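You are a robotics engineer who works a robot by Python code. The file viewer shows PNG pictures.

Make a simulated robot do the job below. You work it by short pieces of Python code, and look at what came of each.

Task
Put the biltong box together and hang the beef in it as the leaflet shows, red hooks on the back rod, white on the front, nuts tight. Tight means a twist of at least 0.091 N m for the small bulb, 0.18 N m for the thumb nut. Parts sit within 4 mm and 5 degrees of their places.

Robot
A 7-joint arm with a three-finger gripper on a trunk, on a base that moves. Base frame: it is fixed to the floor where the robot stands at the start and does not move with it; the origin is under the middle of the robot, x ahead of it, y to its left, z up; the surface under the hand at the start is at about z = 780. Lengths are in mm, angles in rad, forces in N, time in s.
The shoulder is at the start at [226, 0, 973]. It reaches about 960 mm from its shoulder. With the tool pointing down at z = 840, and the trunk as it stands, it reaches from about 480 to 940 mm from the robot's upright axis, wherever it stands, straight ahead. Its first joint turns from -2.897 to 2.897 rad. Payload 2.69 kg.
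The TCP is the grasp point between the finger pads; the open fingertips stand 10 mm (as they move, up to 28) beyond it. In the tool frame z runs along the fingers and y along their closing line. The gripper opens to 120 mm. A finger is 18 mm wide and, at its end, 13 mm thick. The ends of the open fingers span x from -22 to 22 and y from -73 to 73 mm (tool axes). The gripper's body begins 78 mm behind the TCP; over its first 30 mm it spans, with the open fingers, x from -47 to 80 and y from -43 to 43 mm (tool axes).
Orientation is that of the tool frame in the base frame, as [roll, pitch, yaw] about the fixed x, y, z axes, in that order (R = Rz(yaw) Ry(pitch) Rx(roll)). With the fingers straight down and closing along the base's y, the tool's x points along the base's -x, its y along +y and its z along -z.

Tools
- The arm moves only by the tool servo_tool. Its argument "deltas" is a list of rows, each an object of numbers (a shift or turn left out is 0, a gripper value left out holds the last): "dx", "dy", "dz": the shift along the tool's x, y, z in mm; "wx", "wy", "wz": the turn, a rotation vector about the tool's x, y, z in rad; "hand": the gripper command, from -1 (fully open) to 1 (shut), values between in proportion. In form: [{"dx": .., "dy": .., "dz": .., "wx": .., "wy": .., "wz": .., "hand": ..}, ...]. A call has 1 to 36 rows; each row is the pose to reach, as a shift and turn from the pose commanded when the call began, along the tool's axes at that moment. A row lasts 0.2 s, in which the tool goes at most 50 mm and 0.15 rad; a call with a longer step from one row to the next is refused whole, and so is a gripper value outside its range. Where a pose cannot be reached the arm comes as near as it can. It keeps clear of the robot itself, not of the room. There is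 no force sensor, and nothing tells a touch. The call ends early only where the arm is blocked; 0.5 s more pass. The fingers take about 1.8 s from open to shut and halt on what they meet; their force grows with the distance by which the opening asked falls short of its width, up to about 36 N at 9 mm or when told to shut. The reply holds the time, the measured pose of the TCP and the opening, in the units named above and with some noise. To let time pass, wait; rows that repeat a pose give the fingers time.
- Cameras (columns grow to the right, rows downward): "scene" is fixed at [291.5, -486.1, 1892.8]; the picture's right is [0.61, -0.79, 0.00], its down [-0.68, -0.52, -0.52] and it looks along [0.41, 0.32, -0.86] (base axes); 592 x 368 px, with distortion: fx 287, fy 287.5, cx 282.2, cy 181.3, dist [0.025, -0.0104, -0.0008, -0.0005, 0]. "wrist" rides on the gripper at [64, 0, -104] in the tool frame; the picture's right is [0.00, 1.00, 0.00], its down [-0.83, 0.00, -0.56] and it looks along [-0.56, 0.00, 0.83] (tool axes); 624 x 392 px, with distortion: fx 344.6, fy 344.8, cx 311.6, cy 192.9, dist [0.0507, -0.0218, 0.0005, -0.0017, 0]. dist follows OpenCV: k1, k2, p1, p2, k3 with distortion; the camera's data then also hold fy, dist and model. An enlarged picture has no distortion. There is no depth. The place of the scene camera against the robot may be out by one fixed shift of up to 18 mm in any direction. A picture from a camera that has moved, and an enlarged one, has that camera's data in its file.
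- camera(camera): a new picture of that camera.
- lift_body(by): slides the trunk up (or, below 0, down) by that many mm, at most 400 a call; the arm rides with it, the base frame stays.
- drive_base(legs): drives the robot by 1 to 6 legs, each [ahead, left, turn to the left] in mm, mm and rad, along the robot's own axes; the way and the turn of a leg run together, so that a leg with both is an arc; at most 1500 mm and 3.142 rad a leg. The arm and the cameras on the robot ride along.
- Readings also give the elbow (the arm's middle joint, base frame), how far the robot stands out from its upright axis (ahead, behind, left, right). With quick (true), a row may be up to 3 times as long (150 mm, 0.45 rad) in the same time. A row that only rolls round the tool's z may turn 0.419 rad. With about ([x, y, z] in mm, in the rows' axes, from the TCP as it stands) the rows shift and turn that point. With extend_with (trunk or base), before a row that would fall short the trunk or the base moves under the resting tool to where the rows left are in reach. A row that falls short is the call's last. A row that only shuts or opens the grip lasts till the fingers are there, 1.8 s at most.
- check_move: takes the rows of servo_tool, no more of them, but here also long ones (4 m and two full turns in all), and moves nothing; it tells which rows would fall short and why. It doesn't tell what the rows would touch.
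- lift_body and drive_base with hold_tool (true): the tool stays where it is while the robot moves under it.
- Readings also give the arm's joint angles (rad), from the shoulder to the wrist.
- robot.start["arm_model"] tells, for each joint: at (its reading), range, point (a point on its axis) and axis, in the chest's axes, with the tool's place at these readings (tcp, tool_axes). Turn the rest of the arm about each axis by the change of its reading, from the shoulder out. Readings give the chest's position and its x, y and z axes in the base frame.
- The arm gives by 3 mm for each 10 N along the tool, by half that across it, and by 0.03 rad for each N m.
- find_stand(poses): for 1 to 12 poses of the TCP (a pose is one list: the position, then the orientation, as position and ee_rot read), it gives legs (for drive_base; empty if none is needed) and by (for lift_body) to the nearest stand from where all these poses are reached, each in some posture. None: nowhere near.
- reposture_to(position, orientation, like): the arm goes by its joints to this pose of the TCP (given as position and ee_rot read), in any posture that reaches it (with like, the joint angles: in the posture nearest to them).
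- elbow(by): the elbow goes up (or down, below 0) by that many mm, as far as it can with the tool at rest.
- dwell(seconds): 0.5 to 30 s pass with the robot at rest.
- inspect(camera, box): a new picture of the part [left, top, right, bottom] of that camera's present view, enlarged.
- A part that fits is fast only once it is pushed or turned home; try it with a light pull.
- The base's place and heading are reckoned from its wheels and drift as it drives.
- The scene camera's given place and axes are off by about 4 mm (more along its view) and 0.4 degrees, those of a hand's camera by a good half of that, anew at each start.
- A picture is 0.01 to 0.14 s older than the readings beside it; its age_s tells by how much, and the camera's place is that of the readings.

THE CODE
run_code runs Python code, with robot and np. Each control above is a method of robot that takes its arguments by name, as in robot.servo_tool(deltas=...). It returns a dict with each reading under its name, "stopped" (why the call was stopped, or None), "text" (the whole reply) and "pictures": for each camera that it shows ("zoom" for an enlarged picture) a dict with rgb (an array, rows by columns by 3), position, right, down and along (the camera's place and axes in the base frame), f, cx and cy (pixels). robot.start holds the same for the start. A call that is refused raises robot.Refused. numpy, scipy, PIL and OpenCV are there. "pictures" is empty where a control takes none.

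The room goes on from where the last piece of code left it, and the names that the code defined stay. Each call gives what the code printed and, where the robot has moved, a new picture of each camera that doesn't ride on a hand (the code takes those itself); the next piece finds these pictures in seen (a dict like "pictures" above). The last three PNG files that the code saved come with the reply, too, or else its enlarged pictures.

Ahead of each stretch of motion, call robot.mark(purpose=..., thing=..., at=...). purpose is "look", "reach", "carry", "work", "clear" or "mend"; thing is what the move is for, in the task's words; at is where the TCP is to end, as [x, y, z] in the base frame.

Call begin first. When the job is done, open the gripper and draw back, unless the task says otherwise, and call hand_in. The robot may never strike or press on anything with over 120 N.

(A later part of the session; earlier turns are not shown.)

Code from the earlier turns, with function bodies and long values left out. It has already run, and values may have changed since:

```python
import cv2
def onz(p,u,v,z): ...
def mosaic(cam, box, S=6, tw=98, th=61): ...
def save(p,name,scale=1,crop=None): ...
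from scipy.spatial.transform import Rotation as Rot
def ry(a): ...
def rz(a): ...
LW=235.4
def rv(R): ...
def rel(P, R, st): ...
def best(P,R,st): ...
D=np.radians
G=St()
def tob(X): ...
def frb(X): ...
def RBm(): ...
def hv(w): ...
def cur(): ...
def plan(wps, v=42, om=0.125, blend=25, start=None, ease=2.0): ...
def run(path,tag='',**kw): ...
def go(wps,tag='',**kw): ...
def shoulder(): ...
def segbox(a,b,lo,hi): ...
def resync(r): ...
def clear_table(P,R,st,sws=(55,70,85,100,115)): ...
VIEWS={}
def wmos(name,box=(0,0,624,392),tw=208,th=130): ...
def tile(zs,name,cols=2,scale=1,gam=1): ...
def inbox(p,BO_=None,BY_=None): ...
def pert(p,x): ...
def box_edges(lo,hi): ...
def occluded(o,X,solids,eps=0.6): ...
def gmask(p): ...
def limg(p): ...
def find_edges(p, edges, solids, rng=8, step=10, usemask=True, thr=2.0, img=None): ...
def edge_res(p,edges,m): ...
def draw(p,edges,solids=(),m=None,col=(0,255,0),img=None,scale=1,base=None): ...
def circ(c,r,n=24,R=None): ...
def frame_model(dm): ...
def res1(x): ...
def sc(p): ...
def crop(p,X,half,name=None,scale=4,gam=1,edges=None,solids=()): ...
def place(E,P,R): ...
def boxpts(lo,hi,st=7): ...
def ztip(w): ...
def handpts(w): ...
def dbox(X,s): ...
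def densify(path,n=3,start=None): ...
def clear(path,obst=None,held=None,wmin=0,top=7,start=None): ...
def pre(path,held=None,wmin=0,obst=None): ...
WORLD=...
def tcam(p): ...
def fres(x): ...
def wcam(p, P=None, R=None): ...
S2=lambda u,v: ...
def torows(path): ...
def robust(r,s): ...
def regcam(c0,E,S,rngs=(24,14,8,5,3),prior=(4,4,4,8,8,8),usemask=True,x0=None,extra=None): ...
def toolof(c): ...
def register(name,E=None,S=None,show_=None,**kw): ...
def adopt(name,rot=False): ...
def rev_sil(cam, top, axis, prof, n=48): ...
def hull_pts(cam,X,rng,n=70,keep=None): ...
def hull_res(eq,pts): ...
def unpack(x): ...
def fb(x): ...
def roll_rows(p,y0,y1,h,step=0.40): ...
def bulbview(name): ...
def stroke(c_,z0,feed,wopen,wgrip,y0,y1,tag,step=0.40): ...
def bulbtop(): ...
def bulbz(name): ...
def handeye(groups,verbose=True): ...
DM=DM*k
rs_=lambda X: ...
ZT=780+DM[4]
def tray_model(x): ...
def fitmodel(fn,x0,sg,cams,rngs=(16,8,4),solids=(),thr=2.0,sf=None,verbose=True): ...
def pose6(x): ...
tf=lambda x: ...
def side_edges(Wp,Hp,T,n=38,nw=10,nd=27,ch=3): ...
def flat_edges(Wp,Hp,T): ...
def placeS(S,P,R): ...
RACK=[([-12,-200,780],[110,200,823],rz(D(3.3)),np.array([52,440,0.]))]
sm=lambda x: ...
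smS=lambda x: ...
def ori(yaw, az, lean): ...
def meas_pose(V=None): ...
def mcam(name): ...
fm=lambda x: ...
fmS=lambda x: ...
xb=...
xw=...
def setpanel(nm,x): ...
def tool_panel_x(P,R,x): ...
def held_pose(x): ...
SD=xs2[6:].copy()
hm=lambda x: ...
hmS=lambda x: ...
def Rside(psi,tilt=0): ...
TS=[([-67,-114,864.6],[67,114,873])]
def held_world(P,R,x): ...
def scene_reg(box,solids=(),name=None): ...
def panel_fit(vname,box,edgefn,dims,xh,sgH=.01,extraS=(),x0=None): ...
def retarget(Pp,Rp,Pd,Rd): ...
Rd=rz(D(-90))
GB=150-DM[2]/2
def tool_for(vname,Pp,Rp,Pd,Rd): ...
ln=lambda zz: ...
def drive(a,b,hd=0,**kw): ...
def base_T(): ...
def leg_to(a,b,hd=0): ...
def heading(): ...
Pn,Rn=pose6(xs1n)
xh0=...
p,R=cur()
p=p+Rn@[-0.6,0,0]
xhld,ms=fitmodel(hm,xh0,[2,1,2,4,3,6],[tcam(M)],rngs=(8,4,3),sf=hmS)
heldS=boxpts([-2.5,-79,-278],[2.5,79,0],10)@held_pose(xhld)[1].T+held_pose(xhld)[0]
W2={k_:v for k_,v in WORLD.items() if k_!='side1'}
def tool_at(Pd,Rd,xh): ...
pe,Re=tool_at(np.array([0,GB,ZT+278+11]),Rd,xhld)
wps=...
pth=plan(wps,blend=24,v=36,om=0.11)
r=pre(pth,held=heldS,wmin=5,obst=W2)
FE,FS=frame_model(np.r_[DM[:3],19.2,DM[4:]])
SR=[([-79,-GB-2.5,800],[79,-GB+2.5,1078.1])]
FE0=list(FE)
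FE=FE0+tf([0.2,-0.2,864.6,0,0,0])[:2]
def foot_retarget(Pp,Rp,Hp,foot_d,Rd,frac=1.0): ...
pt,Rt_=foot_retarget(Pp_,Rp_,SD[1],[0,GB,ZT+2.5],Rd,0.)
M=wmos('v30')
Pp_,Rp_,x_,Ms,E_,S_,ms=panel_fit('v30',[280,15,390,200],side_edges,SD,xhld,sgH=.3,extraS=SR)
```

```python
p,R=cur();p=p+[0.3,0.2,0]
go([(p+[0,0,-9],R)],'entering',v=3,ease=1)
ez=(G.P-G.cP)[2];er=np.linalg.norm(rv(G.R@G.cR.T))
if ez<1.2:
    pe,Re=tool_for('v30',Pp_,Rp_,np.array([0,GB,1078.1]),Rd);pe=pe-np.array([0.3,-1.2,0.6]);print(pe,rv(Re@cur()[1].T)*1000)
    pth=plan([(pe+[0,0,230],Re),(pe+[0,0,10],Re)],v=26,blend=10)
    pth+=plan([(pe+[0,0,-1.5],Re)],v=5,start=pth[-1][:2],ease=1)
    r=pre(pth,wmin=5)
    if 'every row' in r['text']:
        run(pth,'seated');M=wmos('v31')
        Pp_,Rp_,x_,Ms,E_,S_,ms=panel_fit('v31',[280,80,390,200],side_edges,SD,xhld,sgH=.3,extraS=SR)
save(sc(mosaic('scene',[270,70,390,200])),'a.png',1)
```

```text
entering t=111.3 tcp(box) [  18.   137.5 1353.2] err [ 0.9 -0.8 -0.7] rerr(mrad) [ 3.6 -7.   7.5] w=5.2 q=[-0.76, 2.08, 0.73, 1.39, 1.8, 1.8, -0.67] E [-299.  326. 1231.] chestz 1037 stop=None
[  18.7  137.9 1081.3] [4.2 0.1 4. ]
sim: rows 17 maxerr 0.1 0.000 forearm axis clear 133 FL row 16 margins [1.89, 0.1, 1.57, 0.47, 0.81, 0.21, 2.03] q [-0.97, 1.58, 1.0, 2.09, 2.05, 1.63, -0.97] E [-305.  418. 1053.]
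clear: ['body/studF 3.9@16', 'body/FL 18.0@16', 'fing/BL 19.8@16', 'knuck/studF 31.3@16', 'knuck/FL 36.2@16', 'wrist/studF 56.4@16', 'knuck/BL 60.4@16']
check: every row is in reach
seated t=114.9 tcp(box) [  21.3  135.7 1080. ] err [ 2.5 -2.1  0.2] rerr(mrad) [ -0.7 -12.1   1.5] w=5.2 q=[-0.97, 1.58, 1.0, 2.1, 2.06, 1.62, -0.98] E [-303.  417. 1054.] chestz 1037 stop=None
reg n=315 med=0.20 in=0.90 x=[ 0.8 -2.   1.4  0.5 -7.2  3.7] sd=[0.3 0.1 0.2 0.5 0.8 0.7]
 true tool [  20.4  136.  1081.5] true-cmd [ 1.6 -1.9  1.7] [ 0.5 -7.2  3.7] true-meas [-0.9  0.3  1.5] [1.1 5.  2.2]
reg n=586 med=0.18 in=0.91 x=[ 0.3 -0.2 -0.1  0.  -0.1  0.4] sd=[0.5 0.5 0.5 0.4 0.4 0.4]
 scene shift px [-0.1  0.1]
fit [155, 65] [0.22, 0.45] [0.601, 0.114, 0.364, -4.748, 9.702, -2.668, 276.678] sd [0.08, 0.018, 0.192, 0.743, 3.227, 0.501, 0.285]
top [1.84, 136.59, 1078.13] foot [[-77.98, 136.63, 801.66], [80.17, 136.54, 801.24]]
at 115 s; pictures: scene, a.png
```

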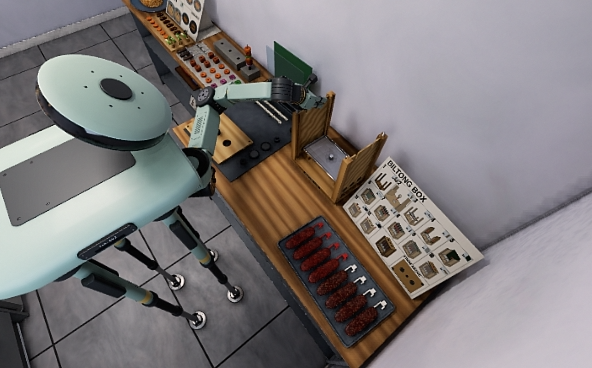

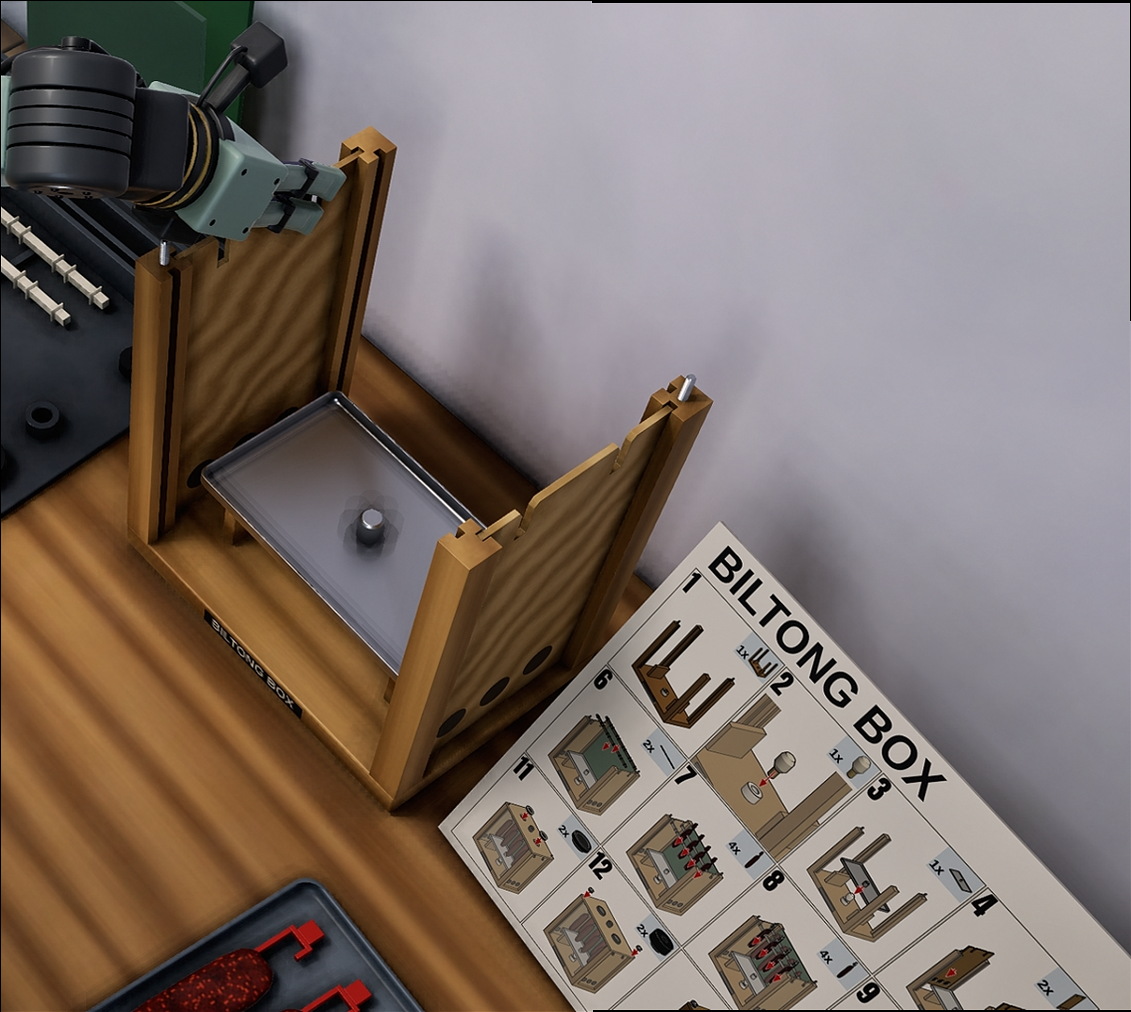

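```python
WORLD['sideL']=([-79,GB-2.5,800],[79,GB+2.5,1078.1]);SL=[WORLD['sideL']]
WORLD['skewer']=([85,680,780],[150,760,990])
TH=18;RGP=ori(90,90,90-TH);print(RGP)
BD=np.array([258,278,5.]);GA=DM[1]/2-DM[2]/2
xh_b=np.r_[RGP.T@np.array([0,-67,-5.2]),0,0,0]
def foot_pose(foot,tilt,yaw=0): R=rz(D(yaw))@ry(-D(tilt));return np.array(foot,float)+R@[0,0,278],R
for st in [(-757,560,0,1031)]:
    Pn,Rn=pose6(xb)
    print('pick',best(*tool_at(Pn,Rn,xh_b),st))
    for f,t,y in [([135,445,835],0,3.3),([150,420,900],8,3),([140,370,1000],13,1),([125,340,1072],13,0),([90,330,1100],9,0)]:
        print(f,best(*tool_at(*foot_pose(f,t,y),xh_b),st))
for st in [(-757,290,0,1031)]:
    for f,t in [([GA,0,1100],8),([GA,0,1084],5.5),([GA,0,1070],3.6),([GA,0,1060],2.7),([GA,0,1050],1.8),([GA,0,1035],0.6),([GA,0,1020],0),([GA,0,803],0)]:
        P_,R_=tool_at(*foot_pose(f,t),xh_b);print(f,round(np.linalg.norm(rel(P_,R_,st)[0]-R_[:,2]*LW)),best(P_,R_,st))
P_,R_=tool_at(*foot_pose([GA,0,803],0),xh_b);clear([(P_,R_,1.)],wmin=5,start=(P_,R_))
print(shoulder(),tob(base_T()[0]))
c29=VIEWS['v29']['cam'];print('wall',onz(c29,1300,577,780),onz(c29,150,565,780))
```

```text
[[-0.  -1.  -0. ]
 [-0.3  0.  -1. ]
 [ 1.  -0.  -0.3]]
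pick m=0.52 sw=104 q=[-0.65, 1.61, 1.27, 0.79, 0.53, 1.48, 1.27] ok+ [[-180, -170], [-40, -35], [35, 175]] ok- [[-180, -170], [-40, -35], [35, 55], [95, 175]]
[135, 445, 835] m=0.49 sw=109 q=[-0.62, 1.66, 1.16, 0.76, 0.59, 1.52, 1.19] ok+ [[-180, -170], [-40, -30], [30, 175]] ok- [[-180, -170], [-40, -30], [30, 55], [95, 175]]
[150, 420, 900] m=0.52 sw=125 q=[-0.61, 1.62, 0.89, 0.93, 0.84, 1.49, 1.08] ok+ [[-180, -170], [55, 175]] ok- [[-180, -170], [55, 55], [95, 175]]
[140, 370, 1000] m=0.45 sw=135 q=[-0.49, 1.71, 0.68, 0.92, 0.99, 1.53, 0.97] ok+ [[-180, -165], [75, 175]] ok- [[-180, -165], [95, 175]]
[125, 340, 1072] m=0.31 sw=149 q=[-0.3, 1.85, 0.45, 0.69, 1.23, 1.67, 0.92] ok+ [[-180, -155], [90, 175]] ok- [[-180, -155], [95, 175]]
[90, 330, 1100] m=0.23 sw=159 q=[-0.21, 1.93, 0.3, 0.58, 1.38, 1.75, 0.85] ok+ [[-180, -150], [100, 175]] ok- [[-180, -150], [100, 175]]
[np.float64(87.00106564619314), 0, 1100] 711 m=0.24 sw=175 q=[-0.03, 1.92, 0.07, 0.57, 1.71, 1.77, 0.81] ok+ [[-180, -125], [100, 175]] ok- [[-180, -125], [100, 175]]
[np.float64(87.00106564619314), 0, 1084] 715 m=0.24 sw=175 q=[-0.02, 1.93, 0.08, 0.5, 1.72, 1.76, 0.83] ok+ [[-180, -125], [95, 175]] ok- [[-180, -95], [95, 175]]
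[np.float64(87.00106564619314), 0, 1070] 718 m=0.24 sw=175 q=[-0.02, 1.93, 0.08, 0.45, 1.72, 1.76, 0.85] ok+ [[-180, -125], [90, 175]] ok- [[-180, -90], [95, 175]]
[np.float64(87.00106564619314), 0, 1060] 717 m=0.25 sw=170 q=[-0.04, 1.91, 0.16, 0.46, 1.63, 1.74, 0.84] ok+ [[-180, -125], [-85, -85], [85, 175]] ok- [[-180, -85], [95, 175]]
[np.float64(87.00106564619314), 0, 1050] 717 m=0.27 sw=165 q=[-0.07, 1.89, 0.23, 0.47, 1.55, 1.72, 0.84] ok+ [[-180, -125], [-85, -85], [85, 175]] ok- [[-180, -85], [95, 175]]
[np.float64(87.00106564619314), 0, 1035] 715 m=0.30 sw=159 q=[-0.09, 1.86, 0.31, 0.49, 1.46, 1.7, 0.83] ok+ [[-180, -125], [-85, -75], [75, 175]] ok- [[-180, -75], [95, 175]]
[np.float64(87.00106564619314), 0, 1020] 711 m=0.34 sw=149 q=[-0.15, 1.83, 0.47, 0.56, 1.29, 1.65, 0.81] ok+ [[-180, -130], [-85, -75], [75, 175]] ok- [[-180, -130], [-85, -75], [95, 175]]
[np.float64(87.00106564619314), 0, 803] 635 m=0.73 sw=125 q=[-0.49, 1.42, 0.95, 1.19, 0.98, 1.28, 0.89] ok+ [[-180, -160], [-55, -50], [50, 175]] ok- [[-180, -160], [-55, -50], [50, 55], [90, 175]]
clear: ['knuck/BL 0.5@0', 'body/BL 1.4@0', 'knuck/sideL 5.7@0', 'body/sideL 11.8@0', 'fing/BL 29.6@0', 'fing/sideL 39.9@0', 'wrist/window 49.3@0']
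[-531.   137.3 1031.6] [-757.   137.4   -5.4]
wall [ 191.6 -129.7  780. ] [192.3 686.5 780. ]
at 115 s; pictures: none, as the robot has not moved
```

```python
WORLD['wall']=([191.5,-900,700],[300,1500,2000])
p,R=cur();bs=tob(base_T()[0])[1];db=560-bs
Pn,Rn=pose6(xb);Pg,Rg=tool_at(Pn,Rn,xh_b);print(Pg)
Plook=Pg+[-14,22,75]
pth=plan([(p+[-8,0,75],R,14),(Plook-[0,db,0],Rg,16)],blend=45,om=0.135)
pth=[(p+[0,0,1],R,hv(14))]+[(a,b,min(h,hv(14))) for a,b,h in pth]
r=pre(pth,wmin=14)
p1,R1,_=pth[-1];clear([(p1+[0,db*t,0],R1,hv(16)) for t in np.linspace(0,1,12)],start=(p1,R1),wmin=16)
if 'every row' in r['text']:
    robot.mark(purpose='reach',thing='back panel',at=[float(v) for v in frb(Pg)])
    run(pth,'swing');drive(-758,560)
    M=wmos('v32');w=mcam('v32')
    x_,ms=fitmodel(fm,np.r_[xb[:6],258,277,5],[8,8,1,3,8,15,.3,.01,.01],[w],rngs=(30,16,8,3),sf=fmS)
    save(draw(w,fm(x_),fmS(x_),m=ms[0]),'a.png',.8);print(xb[:6])
```

```text
[ 136.2  518.4 1063.4]
sim: rows 17 maxerr 0.0 0.000 forearm axis clear 91 rack row 16 margins [1.89, 0.49, 1.57, 0.47, 0.82, 0.27, 1.98] q [-0.52, 1.53, 0.6, 0.74, 1.12, 1.74, 1.02] E [-208.  300. 1044.]
clear: ['fing/sideL 3.6@0', 'body/studF 4.2@0', 'knuck/sideL 5.7@1', 'body/FL 18.3@0', 'fing/BL 19.8@0', 'body/sideL 20.7@0', 'wrist/wall 25.3@16']
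check: every row is in reach
clear: ['wrist/wall 25.3@0', 'fing/BL 28.8@1', 'body/wall 29.2@0', 'knuck/wall 37.0@0', 'fing/sideL 38.6@1', 'knuck/BL 41.7@0', 'knuck/sideL 46.2@0']
swing t=118.7 tcp(box) [ 125.   115.6 1137.3] err [ 2.8 -2.3 -1.1] rerr(mrad) [-2.1 -7.6 -3.6] w=15.2 q=[-0.51, 1.54, 0.6, 0.72, 1.12, 1.74, 1.04] E [-208.  300. 1045.] chestz 1034 stop=None
drive t=122.7 tcp(box) [ 122.9  536.  1138.7] err [ 1.7 -1.9  0.3] rerr(mrad) [-1.1 -6.9  2.5] w=15.2 q=[-0.51, 1.54, 0.6, 0.72, 1.12, 1.74, 1.03] E [-209.  716. 1044.] chestz 1034 stop=None
 stand [-758.3  556.2] hd 0.05 leg [ -0.7 422.9   0. ]
fit [0] [None] [140.039, 451.522, 1058.159, -0.453, 16.268, 58.513, 258.0, 277.0, 5.0] sd [8.0, 8.0, 1.0, 3.0, 8.0, 15.0, 0.3, 0.01, 0.01]
[ 140.   451.5 1058.2   -0.5   16.3   58.5]
at 123 s; pictures: scene, a.png
```

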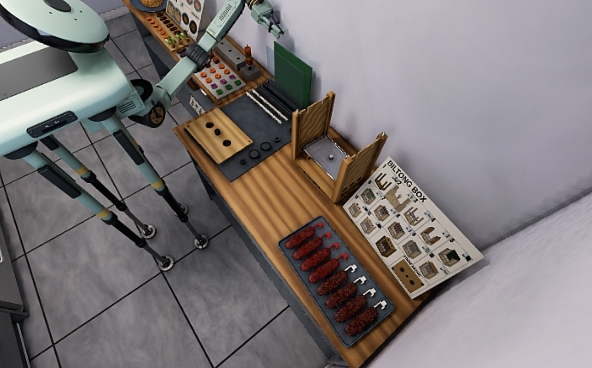

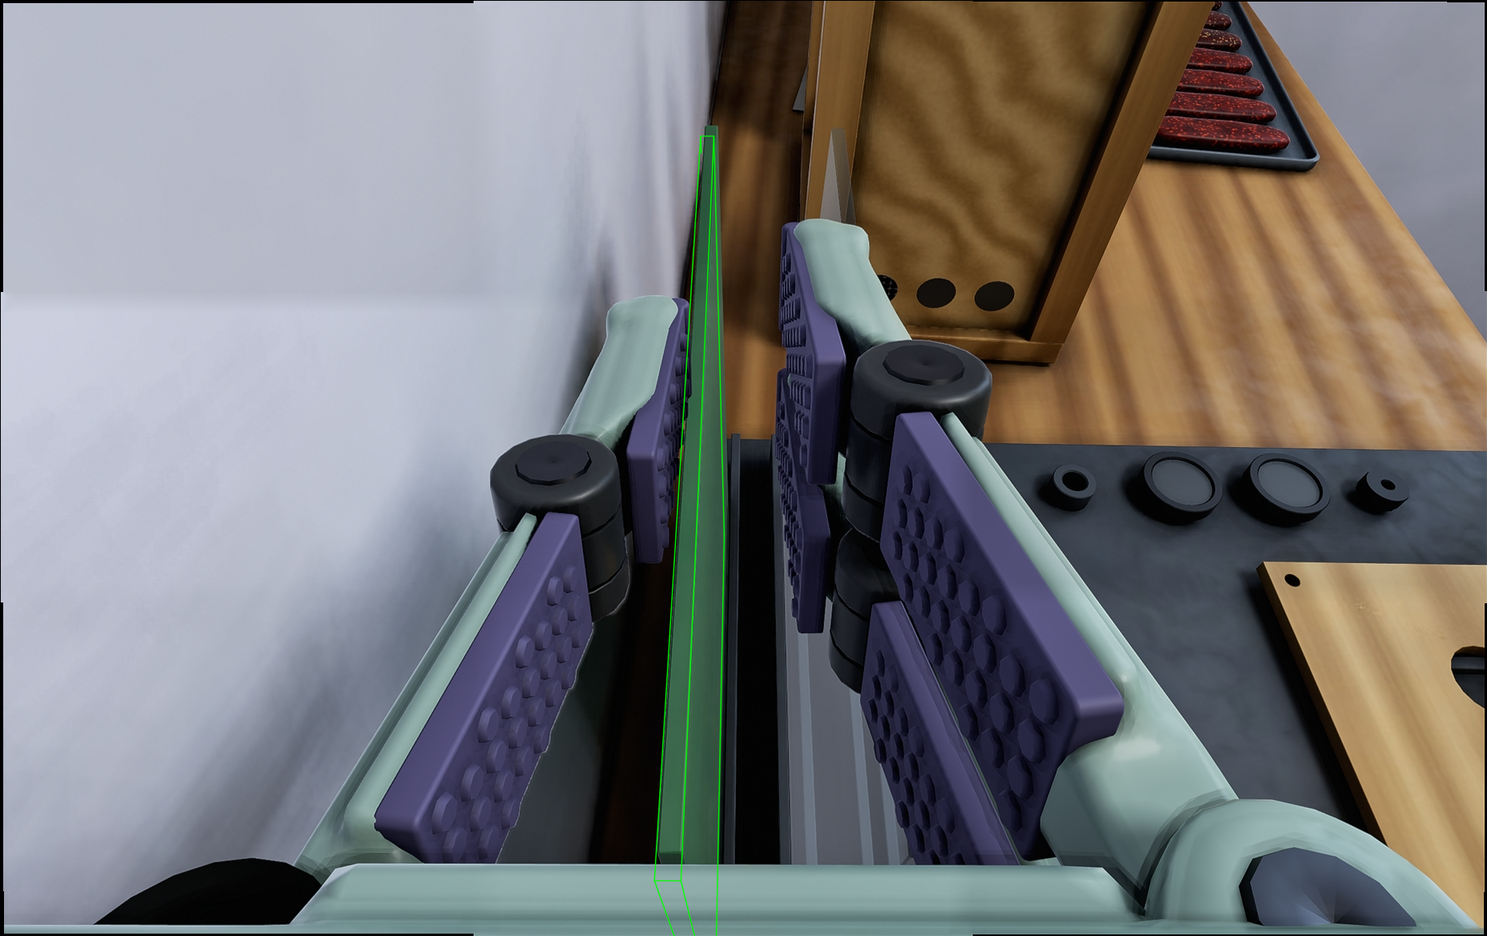

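```python
w['mask']=False
x0=np.r_[xb[:6],258,277,5];x0[1]-=5;x0[0]-=1
x_,ms=fitmodel(fm,x0,[8,8,1,3,8,15,.3,.01,.01],[w],rngs=(8,5,3),sf=fmS)
c=register('v32',S=FS+TS+SL+SR+fmS(x_),x0=[0,3,0,0,-5,0],prior=(4,6,1,2,3,5),rngs=(16,8,5,3))
save(draw(w,fm(x_),fmS(x_),m=ms[0],base=draw(c,FE,FS+TS+SL+SR)),'a.png',1.2,(700,0,1700,1170))
```

```text
fit [192] [0.45] [139.508, 446.411, 1058.736, -2.827, 16.51, 51.062, 258.067, 277.0, 4.999] sd [0.077, 0.326, 0.777, 2.812, 0.463, 0.53, 0.298, 0.01, 0.01]
reg n=294 med=0.31 in=0.89 x=[ 1.5 -0.  -0.5  0.4 -6.   1.5] sd=[0.6 0.6 0.8 1.3 1.3 1.1]
 true tool [ 123.3  537.9 1137.9] true-cmd [ 2.1  0.  -0.5] [ 0.4 -6.   1.5] true-meas [ 0.4  1.9 -0.8] [ 1.6  1.  -1. ]
at 123 s; pictures: a.png
```

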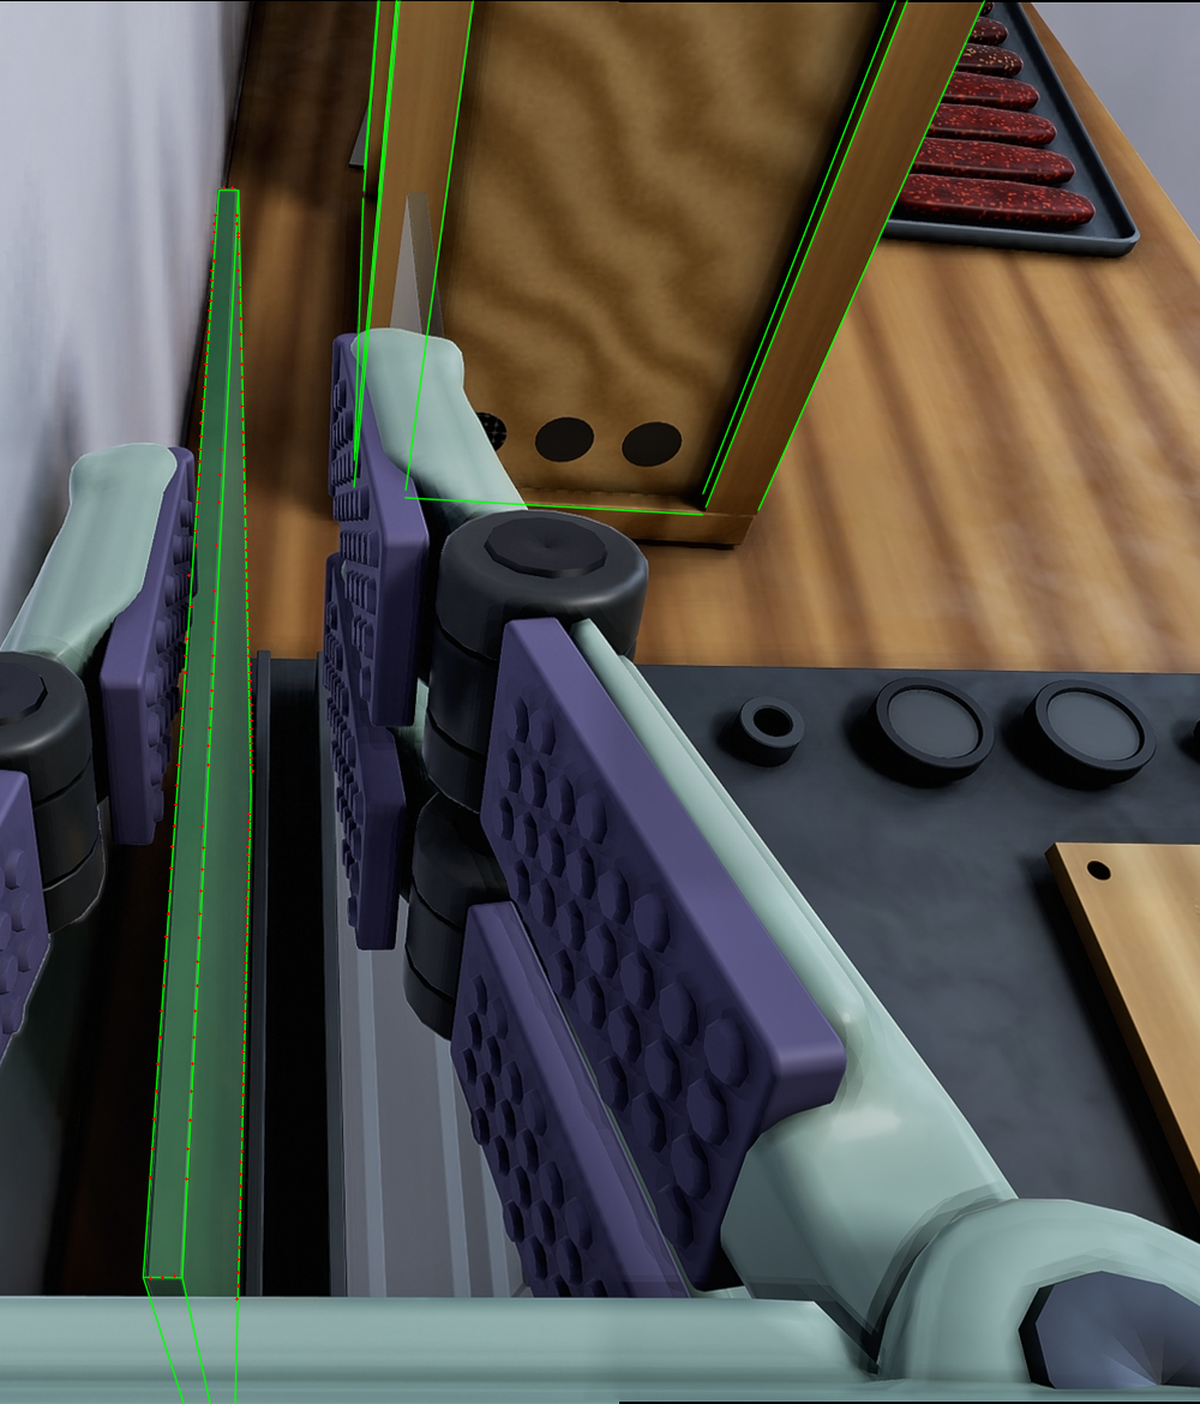

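```python
def resync_view(name,use_true=False):
    V=VIEWS[name];Pm,Rm=meas_pose(V);G.cP=frb(Pm);G.cR=RBm()@Rm;V['cP']=G.cP.copy();V['cR']=G.cR.copy()
resync_view('v32')
xbn=x_.copy();xbn[3]=0;setpanel('back',xbn)
Pn,Rn=pose6(xbn);Pg,Rg=tool_at(Pn,Rn,xh_b)
pth=plan([(Pg+[0,4,36],Rg,16)],v=22,ease=1);pth+=plan([(Pg,Rg,16)],v=14,start=pth[-1][:2],ease=1)
r=pre(pth)
if 'every row' in r['text']:
    run(pth,'at back');M=wmos('v33');w=mcam('v33');w['mask']=False
    x_,ms=fitmodel(fm,xbn,[3,3,2,3,5,10,.01,.01,.01],[w],rngs=(8,5,3),sf=fmS)
    save(draw(w,fm(x_),fmS(x_),m=ms[0]),'a.png',.8)
    Pm,Rm=meas_pose(M);print('panel in tool',Rm.T@(x_[:3]-Pm),xh_b[:3])
```

```text
sim: rows 8 maxerr 0.0 0.000 forearm axis clear 117 rack row 7 margins [2.36, 0.64, 1.93, 0.69, 1.71, 0.27, 1.91] q [-0.5, 1.4, 0.63, 0.8, 1.16, 1.68, 1.09] E [-207.  711.  997.]
clear: ['fing/back 5.4@6', 'knuck/back 7.5@7', 'wrist/wall 9.6@5', 'knuck/window 12.4@7', 'body/wall 14.7@4', 'body/window 16.9@7', 'body/back 20.8@7']
check: every row is in reach
at back t=124.8 tcp(box) [ 136.2  513.  1062.8] err [ 0.  -0.3 -1.2] rerr(mrad) [ 2.9 -0.5  2.9] w=15.2 q=[-0.5, 1.4, 0.64, 0.8, 1.15, 1.68, 1.09] E [-210.  714.  998.] chestz 1034 stop=None
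fit [116] [0.27] [140.057, 446.671, 1059.037, 0.238, 20.81, 53.448, 258.067, 277.0, 4.999] sd [0.034, 0.15, 0.875, 2.949, 3.796, 0.425, 0.01, 0.01, 0.01]
panel in tool [16.5 -0.3 64.4] [15.8 -0.  65.3]
at 125 s; pictures: scene, a.png
```

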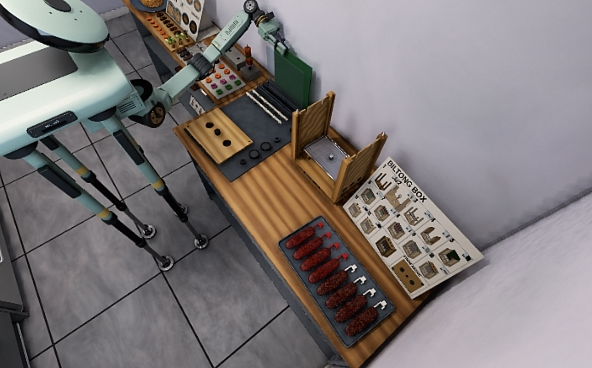

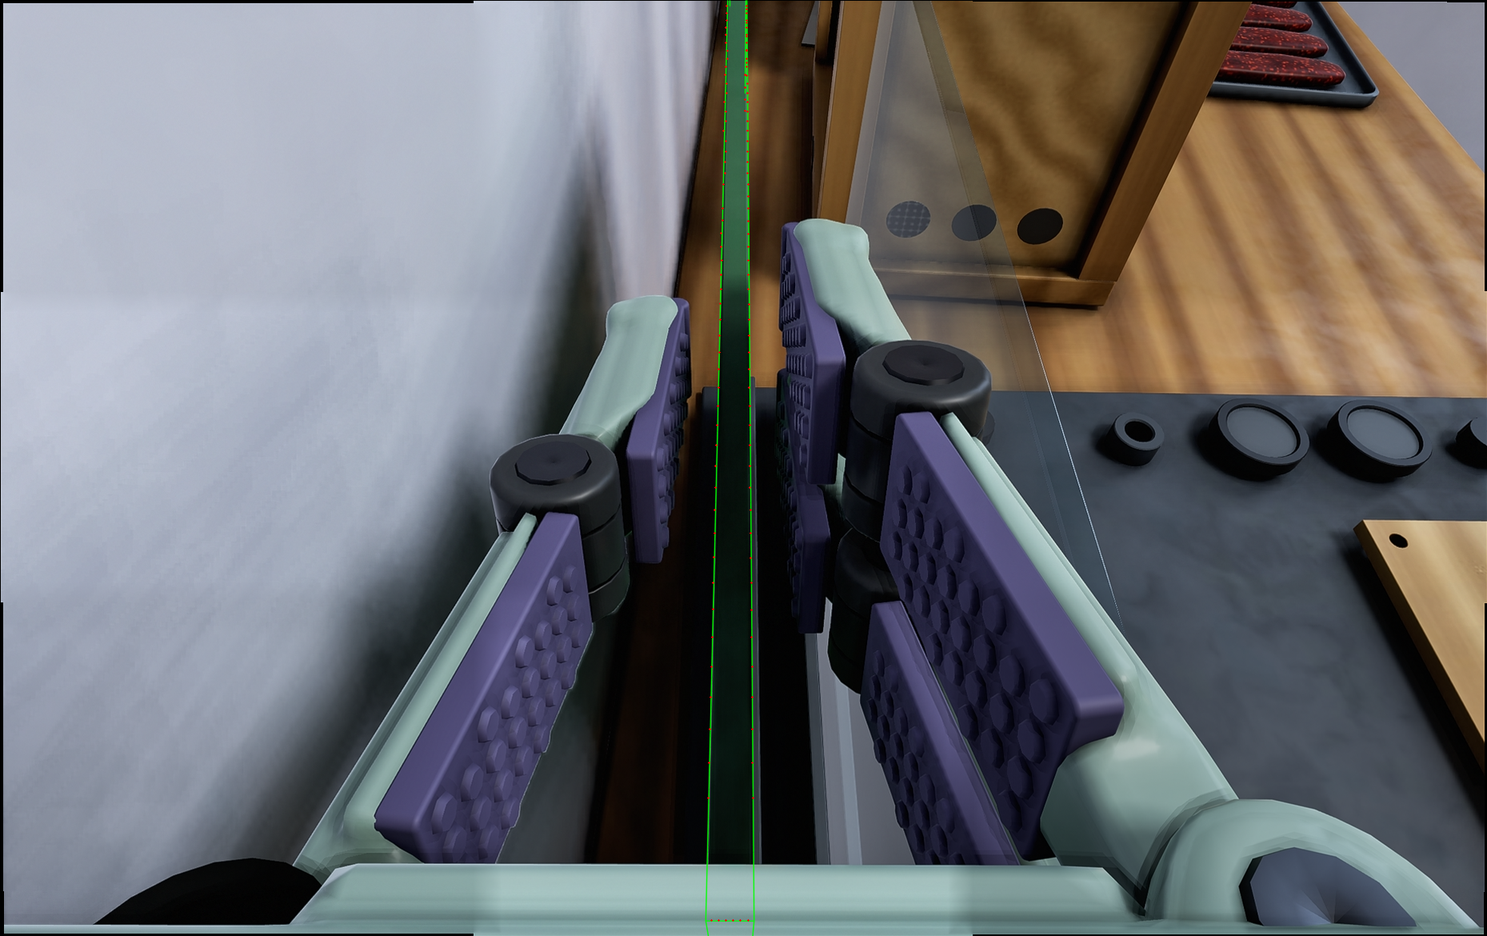

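```python
p,R=cur();p=p+[0.2,0,0]
Pm,Rm=meas_pose(VIEWS['v33']);xhld=np.r_[Rm.T@(np.array([140.0,446.5,1058.6])-Pm),0,0,0];xhld[1]=-0.3
robot.mark(purpose='carry',thing='back panel',at=[float(v) for v in frb([87,67,1086])])
run([(p,R,hv(7)),(p,R,1.0),(p,R,1.0)]+[(a,b,1.0) for a,b,h in plan([(p+Rn@[0,0,25],R)],v=10,ease=1)],'lift 25')
M=wmos('v34',(208,0,416,392))
Ms=sc(mosaic('scene',[255,10,330,110]));Ms['mask']=False
Pm,Rm=meas_pose(M);Pp_,Rp_=held_world(Pm,Rm,xhld);x0=np.r_[Pp_+[0.5,2,-0.5],rv(Rp_)*1000,258,277,5]
x_,ms=fitmodel(fm,x0,[1,1,1,20,8,8,.01,.01,.01],[Ms],rngs=(8,5,3),sf=fmS,solids=RACK);print(x0)
save(draw(Ms,fm(x_),fmS(x_),m=ms[0],scale=1.5),'a.png')
```

```text
lift 25 t=127.4 tcp(box) [ 136.5  513.7 1087.9] err [-0.3  0.4 -1.1] rerr(mrad) [8.4 4.2 1.6] w=5.2 q=[-0.49, 1.46, 0.64, 0.75, 1.14, 1.7, 1.08] E [-204.  709. 1019.] chestz 1034 stop=None
fit [135] [0.1] [140.766, 450.684, 1084.041, 3.053, 21.928, 54.032, 258.0, 277.0, 5.0] sd [0.554, 0.665, 0.594, 3.524, 3.766, 1.84, 0.01, 0.01, 0.01]
[ 141.1  449.5 1083.     7.8   20.9   52.4  258.   277.     5. ]
at 127 s; pictures: scene, a.png
```

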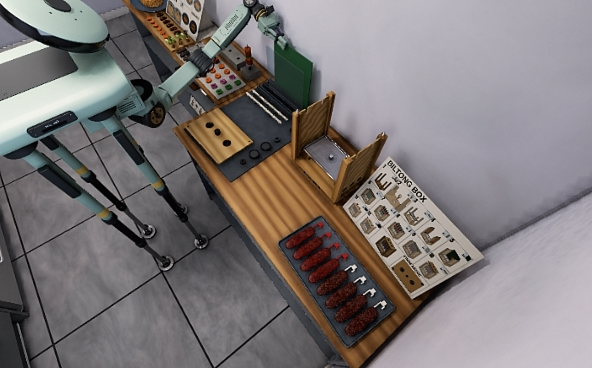

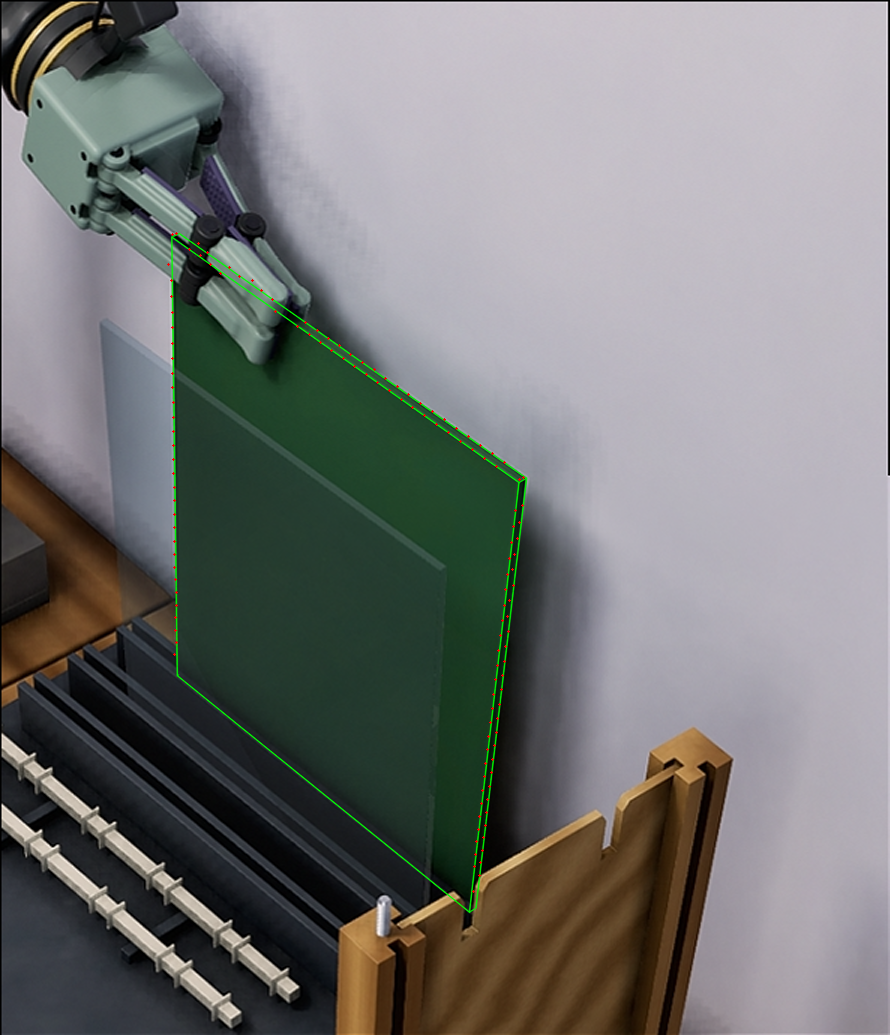

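```python
xw2=xw.copy();xw2[1]-=3;setpanel('window',xw2)
heldB=boxpts([-2.5,-129,-278],[2.5,129,0],10)@held_pose(xhld)[1].T+held_pose(xhld)[0]
W2={k_:v for k_,v in WORLD.items() if k_!='back'}
p,R=cur()
wps=[(p+Rn@[0,0,30],R)]+[tool_at(*foot_pose(f,t,y),xhld) for f,t,y in [([150,420,910],6.5,3),([142,370,1000],12.5,2.5),([128,340,1078],13,1),([92,325,1108],9,0)]]
pth=plan(wps,blend=16,v=30,om=0.06)
r=pre(pth,held=heldB,wmin=5,obst=W2)
if 'every row' in r['text']:
    run(pth,'out of rack');del WORLD['back']
    Ms=sc(mosaic('scene',[262,0,350,110]));Ms['mask']=False;M=wmos('v35',(208,0,416,392))
    Pm,Rm=meas_pose(M);Pp_,Rp_=held_world(Pm,Rm,xhld);x0=np.r_[Pp_+[0.5,3,0],rv(Rp_)*1000,258,277,5]
    x_,ms=fitmodel(fm,x0,[1,1,1,20,20,8,.01,.01,.01],[Ms],rngs=(8,5,3),sf=fmS);print(x0)
    save(draw(Ms,fm(x_),fmS(x_),m=ms[0],scale=1.3),'a.png')
```

```text
sim: rows 14 maxerr 0.0 0.000 forearm axis clear 124 rack row 0 margins [2.38, 0.15, 1.94, 0.46, 1.73, 0.3, 1.92] q [-0.27, 2.01, 0.57, 0.5, 1.1, 1.69, 0.9] E [-226.  622. 1209.]
clear: ['wrist/wall 8.9@0', 'body/wall 14.0@0', 'knuck/wall 21.7@0', 'held/table 25.6@0', 'held/window 25.9@11', 'knuck/window 28.7@0', 'fing/window 30.4@0']
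check: every row is in reach
out of rack t=131.2 tcp(box) [  46.5  390.6 1387.4] err [-1.  -0.9  0.3] rerr(mrad) [ 0.  -3.8  0.2] w=5.2 q=[-0.28, 2.01, 0.59, 0.51, 1.07, 1.68, 0.9] E [-229.  627. 1209.] chestz 1034 stop=None
fit [163] [0.09] [48.171, 328.433, 1383.62, -3.858, -157.77, -5.073, 258.0, 277.0, 5.0] sd [0.584, 0.626, 0.509, 1.578, 1.009, 1.126, 0.01, 0.01, 0.01]
[  48.3  327.6 1382.9    0.6 -160.8    0.7  258.   277.     5. ]
at 131 s; pictures: scene, a.png
```

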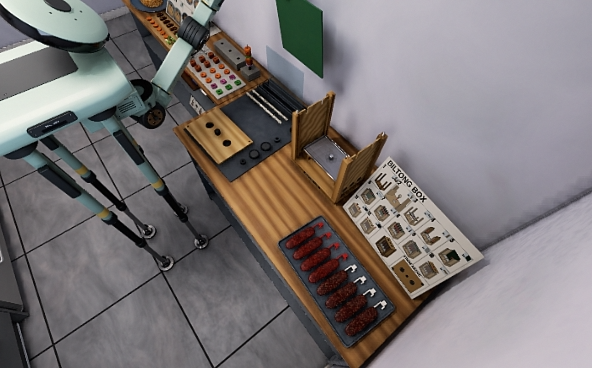

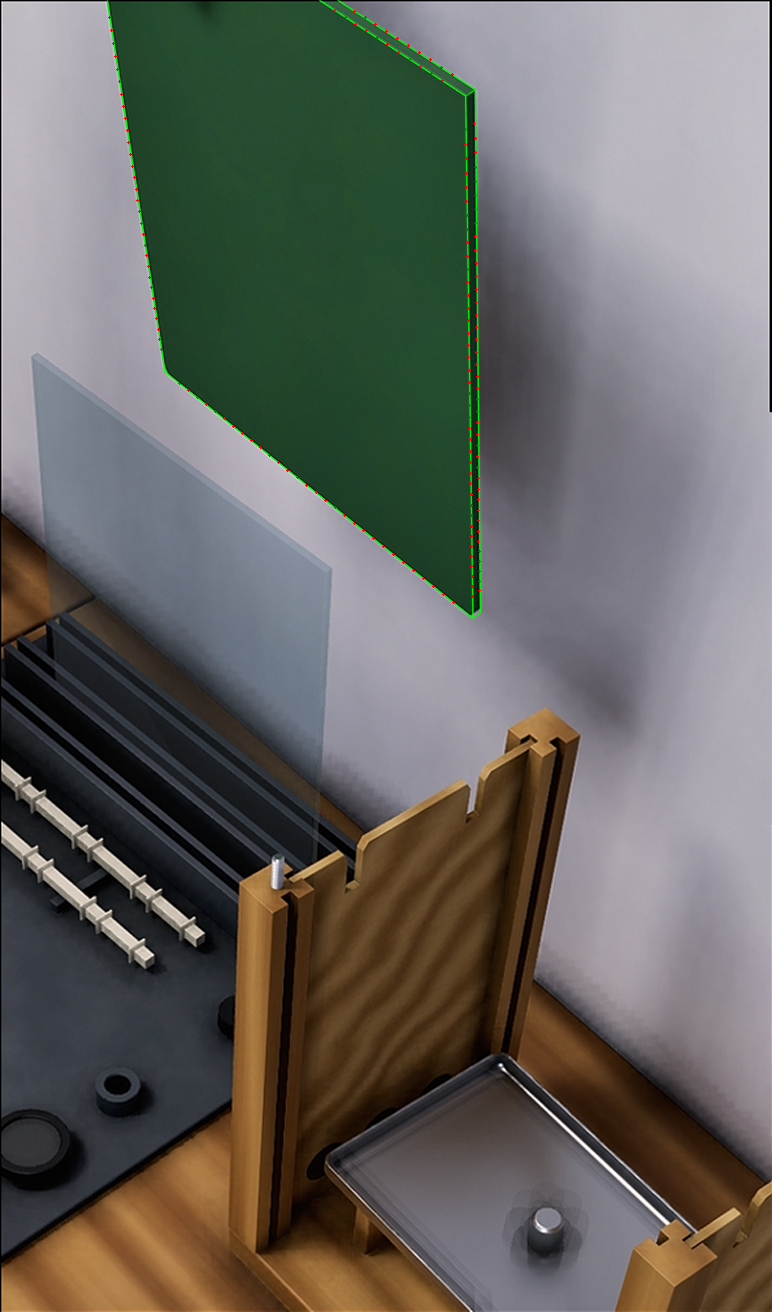

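```python
drive(-757,288)
M=wmos('v36');resync_view('v36');BD=np.array([258,277,5.])
wps=[tool_at(*foot_pose([GA,6,1100],7.5),xhld),tool_at(*foot_pose([GA,3,1091],6.5),xhld)]
pth=plan(wps,blend=10,v=20,om=0.05)
r=pre(pth,held=heldB,wmin=5)
if 'every row' in r['text']:
    run(pth,'above back grooves');M=wmos('v37');save(M,'b.png',.7)
    def gmask(p):
        if 'gm' not in p:
            a=cv2.GaussianBlur(p['rgb'],(0,0),1.5).astype(int);r,g,b=a[...,0],a[...,1],a[...,2]
            m=((b>g+14)&(b>r+10)&(g<110))|((g>r+12)&(b>r+6)&(b>0.86*g));m|=(a.sum(2)==0)
            m=cv2.morphologyEx(m.astype(np.uint8),cv2.MORPH_OPEN,np.ones((5,5),np.uint8))
            p['gm']=cv2.dilate(m,np.ones((21,21),np.uint8))>0
        return p['gm']
    Pp_,Rp_,x_,Ms,E_,S_,ms=panel_fit('v37',[285,10,410,200],flat_edges,BD,xhld,sgH=.3,extraS=SR+SL)
    tile([draw(crop(Ms,X,(60,45),scale=6),E_+FE,FS+S_) for X in ([87,128,1088],[87,-128,1088])],'a.png')
```

```text
drive t=133.9 tcp(box) [  48.9  125.2 1386.8] err [-0.5  0.1 -0.3] rerr(mrad) [-0.1 -4.1 -0. ] w=5.2 q=[-0.28, 2.01, 0.59, 0.51, 1.07, 1.68, 0.9] E [-225.  358. 1209.] chestz 1035 stop=None
 stand [-756.4  289.7] hd 0.05 leg [   1.  -268.2    0. ]
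sim: rows 6 maxerr 0.0 0.000 forearm axis clear 233 FL row 5 margins [2.58, 0.16, 1.94, 0.48, 1.77, 0.34, 2.11] q [-0.21, 1.97, 0.63, 0.57, 1.09, 1.6, 0.83] E [-213.  337. 1196.]
clear: ['held/studB 8.0@5', 'held/BL 10.3@5', 'held/BR 10.3@5', 'held/sideL 14.0@5', 'held/sideR 16.3@5', 'held/wall 95.3@0', 'held/FL 158.8@5']
check: every row is in reach
above back grooves t=135.7 tcp(box) [  54.    67.5 1371.3] err [-0.7 -2.  -0.5] rerr(mrad) [ 1.8 -2.2 -3.5] w=5.2 q=[-0.22, 1.97, 0.63, 0.58, 1.09, 1.59, 0.83] E [-211.  337. 1194.] chestz 1034 stop=None
reg n=85 med=0.28 in=0.82 x=[ 0.8  0.6  1.   0.7 -4.7 -4.3] sd=[2.1 2.8 1.7 5.3 3.3 3.3]
 true tool [  55.6   70.2 1372.8] true-cmd [0.9 0.7 1. ] [ 0.7 -4.7 -4.3] true-meas [1.6 2.6 1.5] [-1.1 -2.5 -0.8]
reg n=597 med=0.22 in=0.90 x=[ 0.4 -0.2 -0.2 -0.  -0.1  0.5] sd=[0.5 0.5 0.5 0.4 0.4 0.4]
 scene shift px [-0.1  0.2]
fit [103, 228] [0.12, 0.24] [-0.054, 0.674, -0.555, -3.613, 6.9, -5.944, 276.861] sd [0.036, 0.175, 0.122, 1.097, 0.652, 0.39, 0.254]
top [56.06, 4.33, 1367.57] foot [[85.47, -125.8, 1092.81], [88.11, 132.19, 1092.04]]
at 136 s; pictures: scene, b.png, a.png
```

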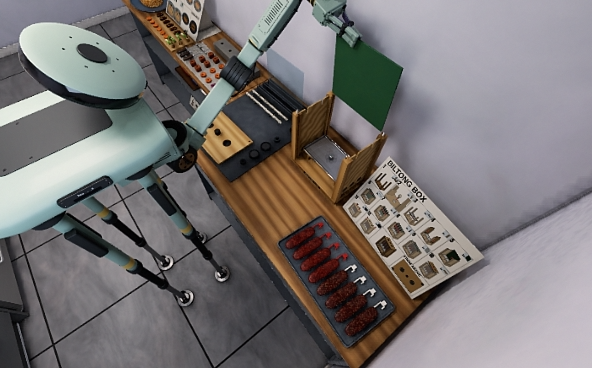

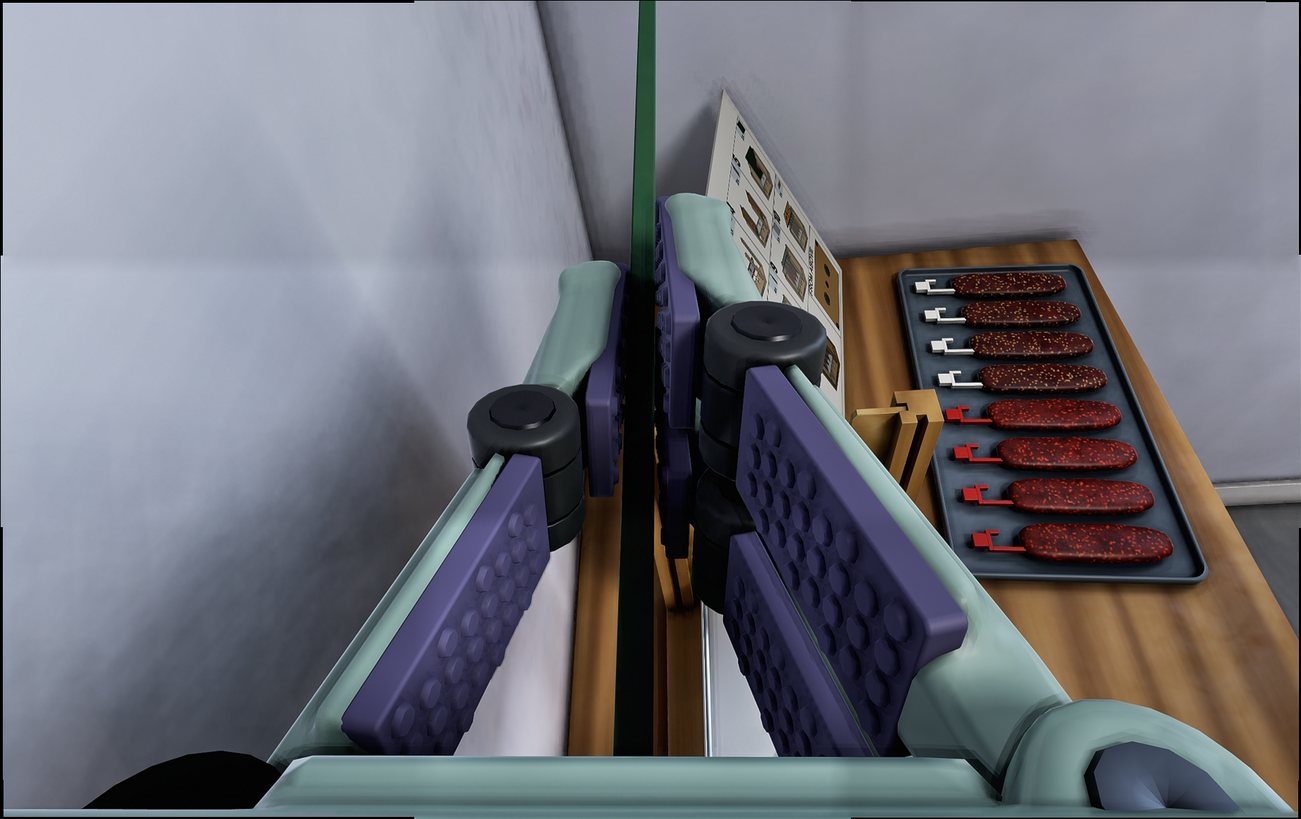

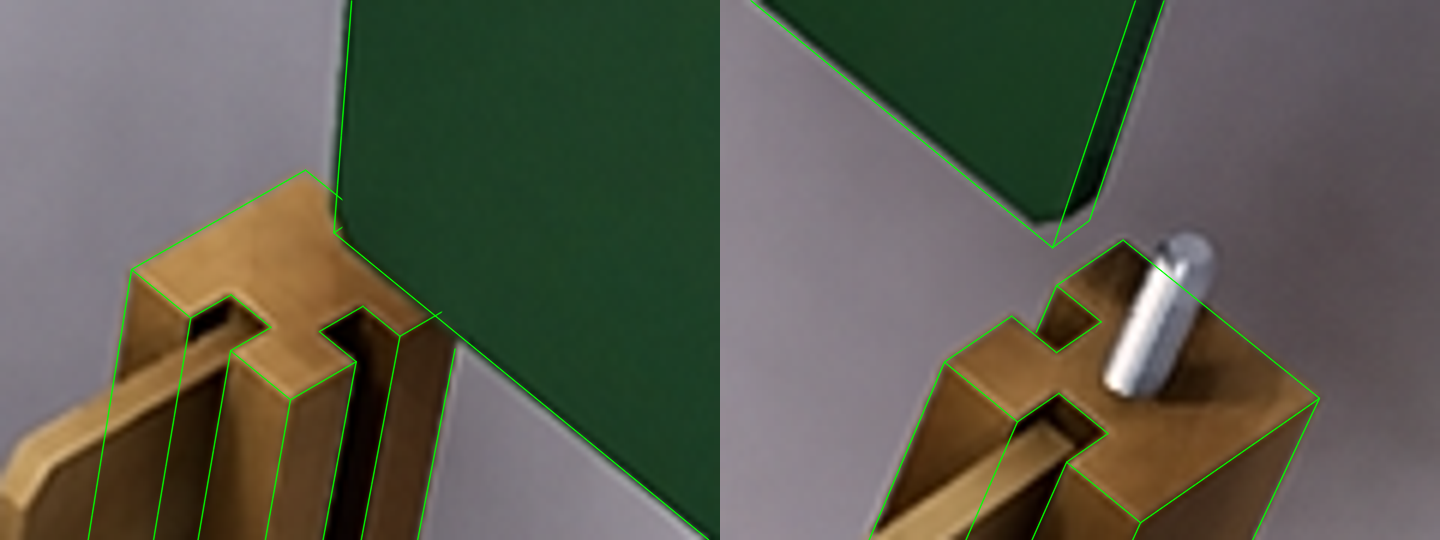

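```python
import time
import dis, io, contextlib
print(cur(), G.P, G.w, G.q, G.h)
print(xhld, BD, GA, heldB if not hasattr(heldB,'shape') else heldB.shape)
print(Pp_, rv(Rp_)*1000)
Ms=sc(mosaic('scene',[230,0,470,230]));save(Ms,'s.png')
V=wmos('v38');save(V,'w.png',0.7)
print(Ms['rgb'].shape,V['rgb'].shape)
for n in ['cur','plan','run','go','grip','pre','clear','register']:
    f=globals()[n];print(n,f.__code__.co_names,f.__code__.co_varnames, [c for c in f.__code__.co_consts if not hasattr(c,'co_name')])
```

```text
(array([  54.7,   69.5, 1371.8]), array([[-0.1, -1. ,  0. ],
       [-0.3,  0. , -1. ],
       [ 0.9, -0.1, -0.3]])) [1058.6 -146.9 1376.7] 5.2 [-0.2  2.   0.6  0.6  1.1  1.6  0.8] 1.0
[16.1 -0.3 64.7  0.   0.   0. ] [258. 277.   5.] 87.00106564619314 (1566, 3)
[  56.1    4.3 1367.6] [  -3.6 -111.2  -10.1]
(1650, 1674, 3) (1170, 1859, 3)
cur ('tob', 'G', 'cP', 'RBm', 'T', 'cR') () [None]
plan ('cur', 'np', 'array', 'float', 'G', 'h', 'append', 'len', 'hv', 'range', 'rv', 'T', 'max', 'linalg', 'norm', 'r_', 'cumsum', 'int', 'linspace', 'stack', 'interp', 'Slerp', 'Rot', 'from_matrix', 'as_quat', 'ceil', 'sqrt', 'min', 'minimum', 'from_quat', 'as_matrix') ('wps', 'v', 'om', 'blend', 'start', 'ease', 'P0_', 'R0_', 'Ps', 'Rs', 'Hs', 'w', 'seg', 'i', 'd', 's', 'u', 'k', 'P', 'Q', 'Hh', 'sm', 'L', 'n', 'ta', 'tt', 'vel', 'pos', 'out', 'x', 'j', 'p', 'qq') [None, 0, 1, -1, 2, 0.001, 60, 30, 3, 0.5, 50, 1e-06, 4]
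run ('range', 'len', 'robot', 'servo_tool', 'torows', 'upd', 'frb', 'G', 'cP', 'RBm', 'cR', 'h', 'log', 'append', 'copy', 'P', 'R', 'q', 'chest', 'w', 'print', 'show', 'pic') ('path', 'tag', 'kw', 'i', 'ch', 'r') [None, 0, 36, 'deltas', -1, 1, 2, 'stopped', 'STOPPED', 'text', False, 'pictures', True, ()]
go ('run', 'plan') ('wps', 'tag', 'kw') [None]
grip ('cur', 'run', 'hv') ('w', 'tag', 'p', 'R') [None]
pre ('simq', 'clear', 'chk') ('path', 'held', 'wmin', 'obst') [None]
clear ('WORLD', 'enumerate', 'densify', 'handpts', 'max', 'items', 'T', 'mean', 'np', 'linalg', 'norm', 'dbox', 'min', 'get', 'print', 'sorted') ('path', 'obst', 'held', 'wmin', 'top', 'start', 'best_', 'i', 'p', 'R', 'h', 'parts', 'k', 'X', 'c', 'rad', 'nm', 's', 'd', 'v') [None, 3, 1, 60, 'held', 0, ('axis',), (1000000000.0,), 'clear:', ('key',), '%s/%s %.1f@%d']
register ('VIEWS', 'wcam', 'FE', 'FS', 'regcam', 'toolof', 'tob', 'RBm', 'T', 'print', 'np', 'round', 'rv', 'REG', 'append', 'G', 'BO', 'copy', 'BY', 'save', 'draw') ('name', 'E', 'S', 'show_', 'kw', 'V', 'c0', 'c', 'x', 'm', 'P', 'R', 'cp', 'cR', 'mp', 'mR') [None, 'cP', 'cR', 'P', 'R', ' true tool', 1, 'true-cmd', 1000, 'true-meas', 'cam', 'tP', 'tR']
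at 136 s; pictures: s.png, w.png
```

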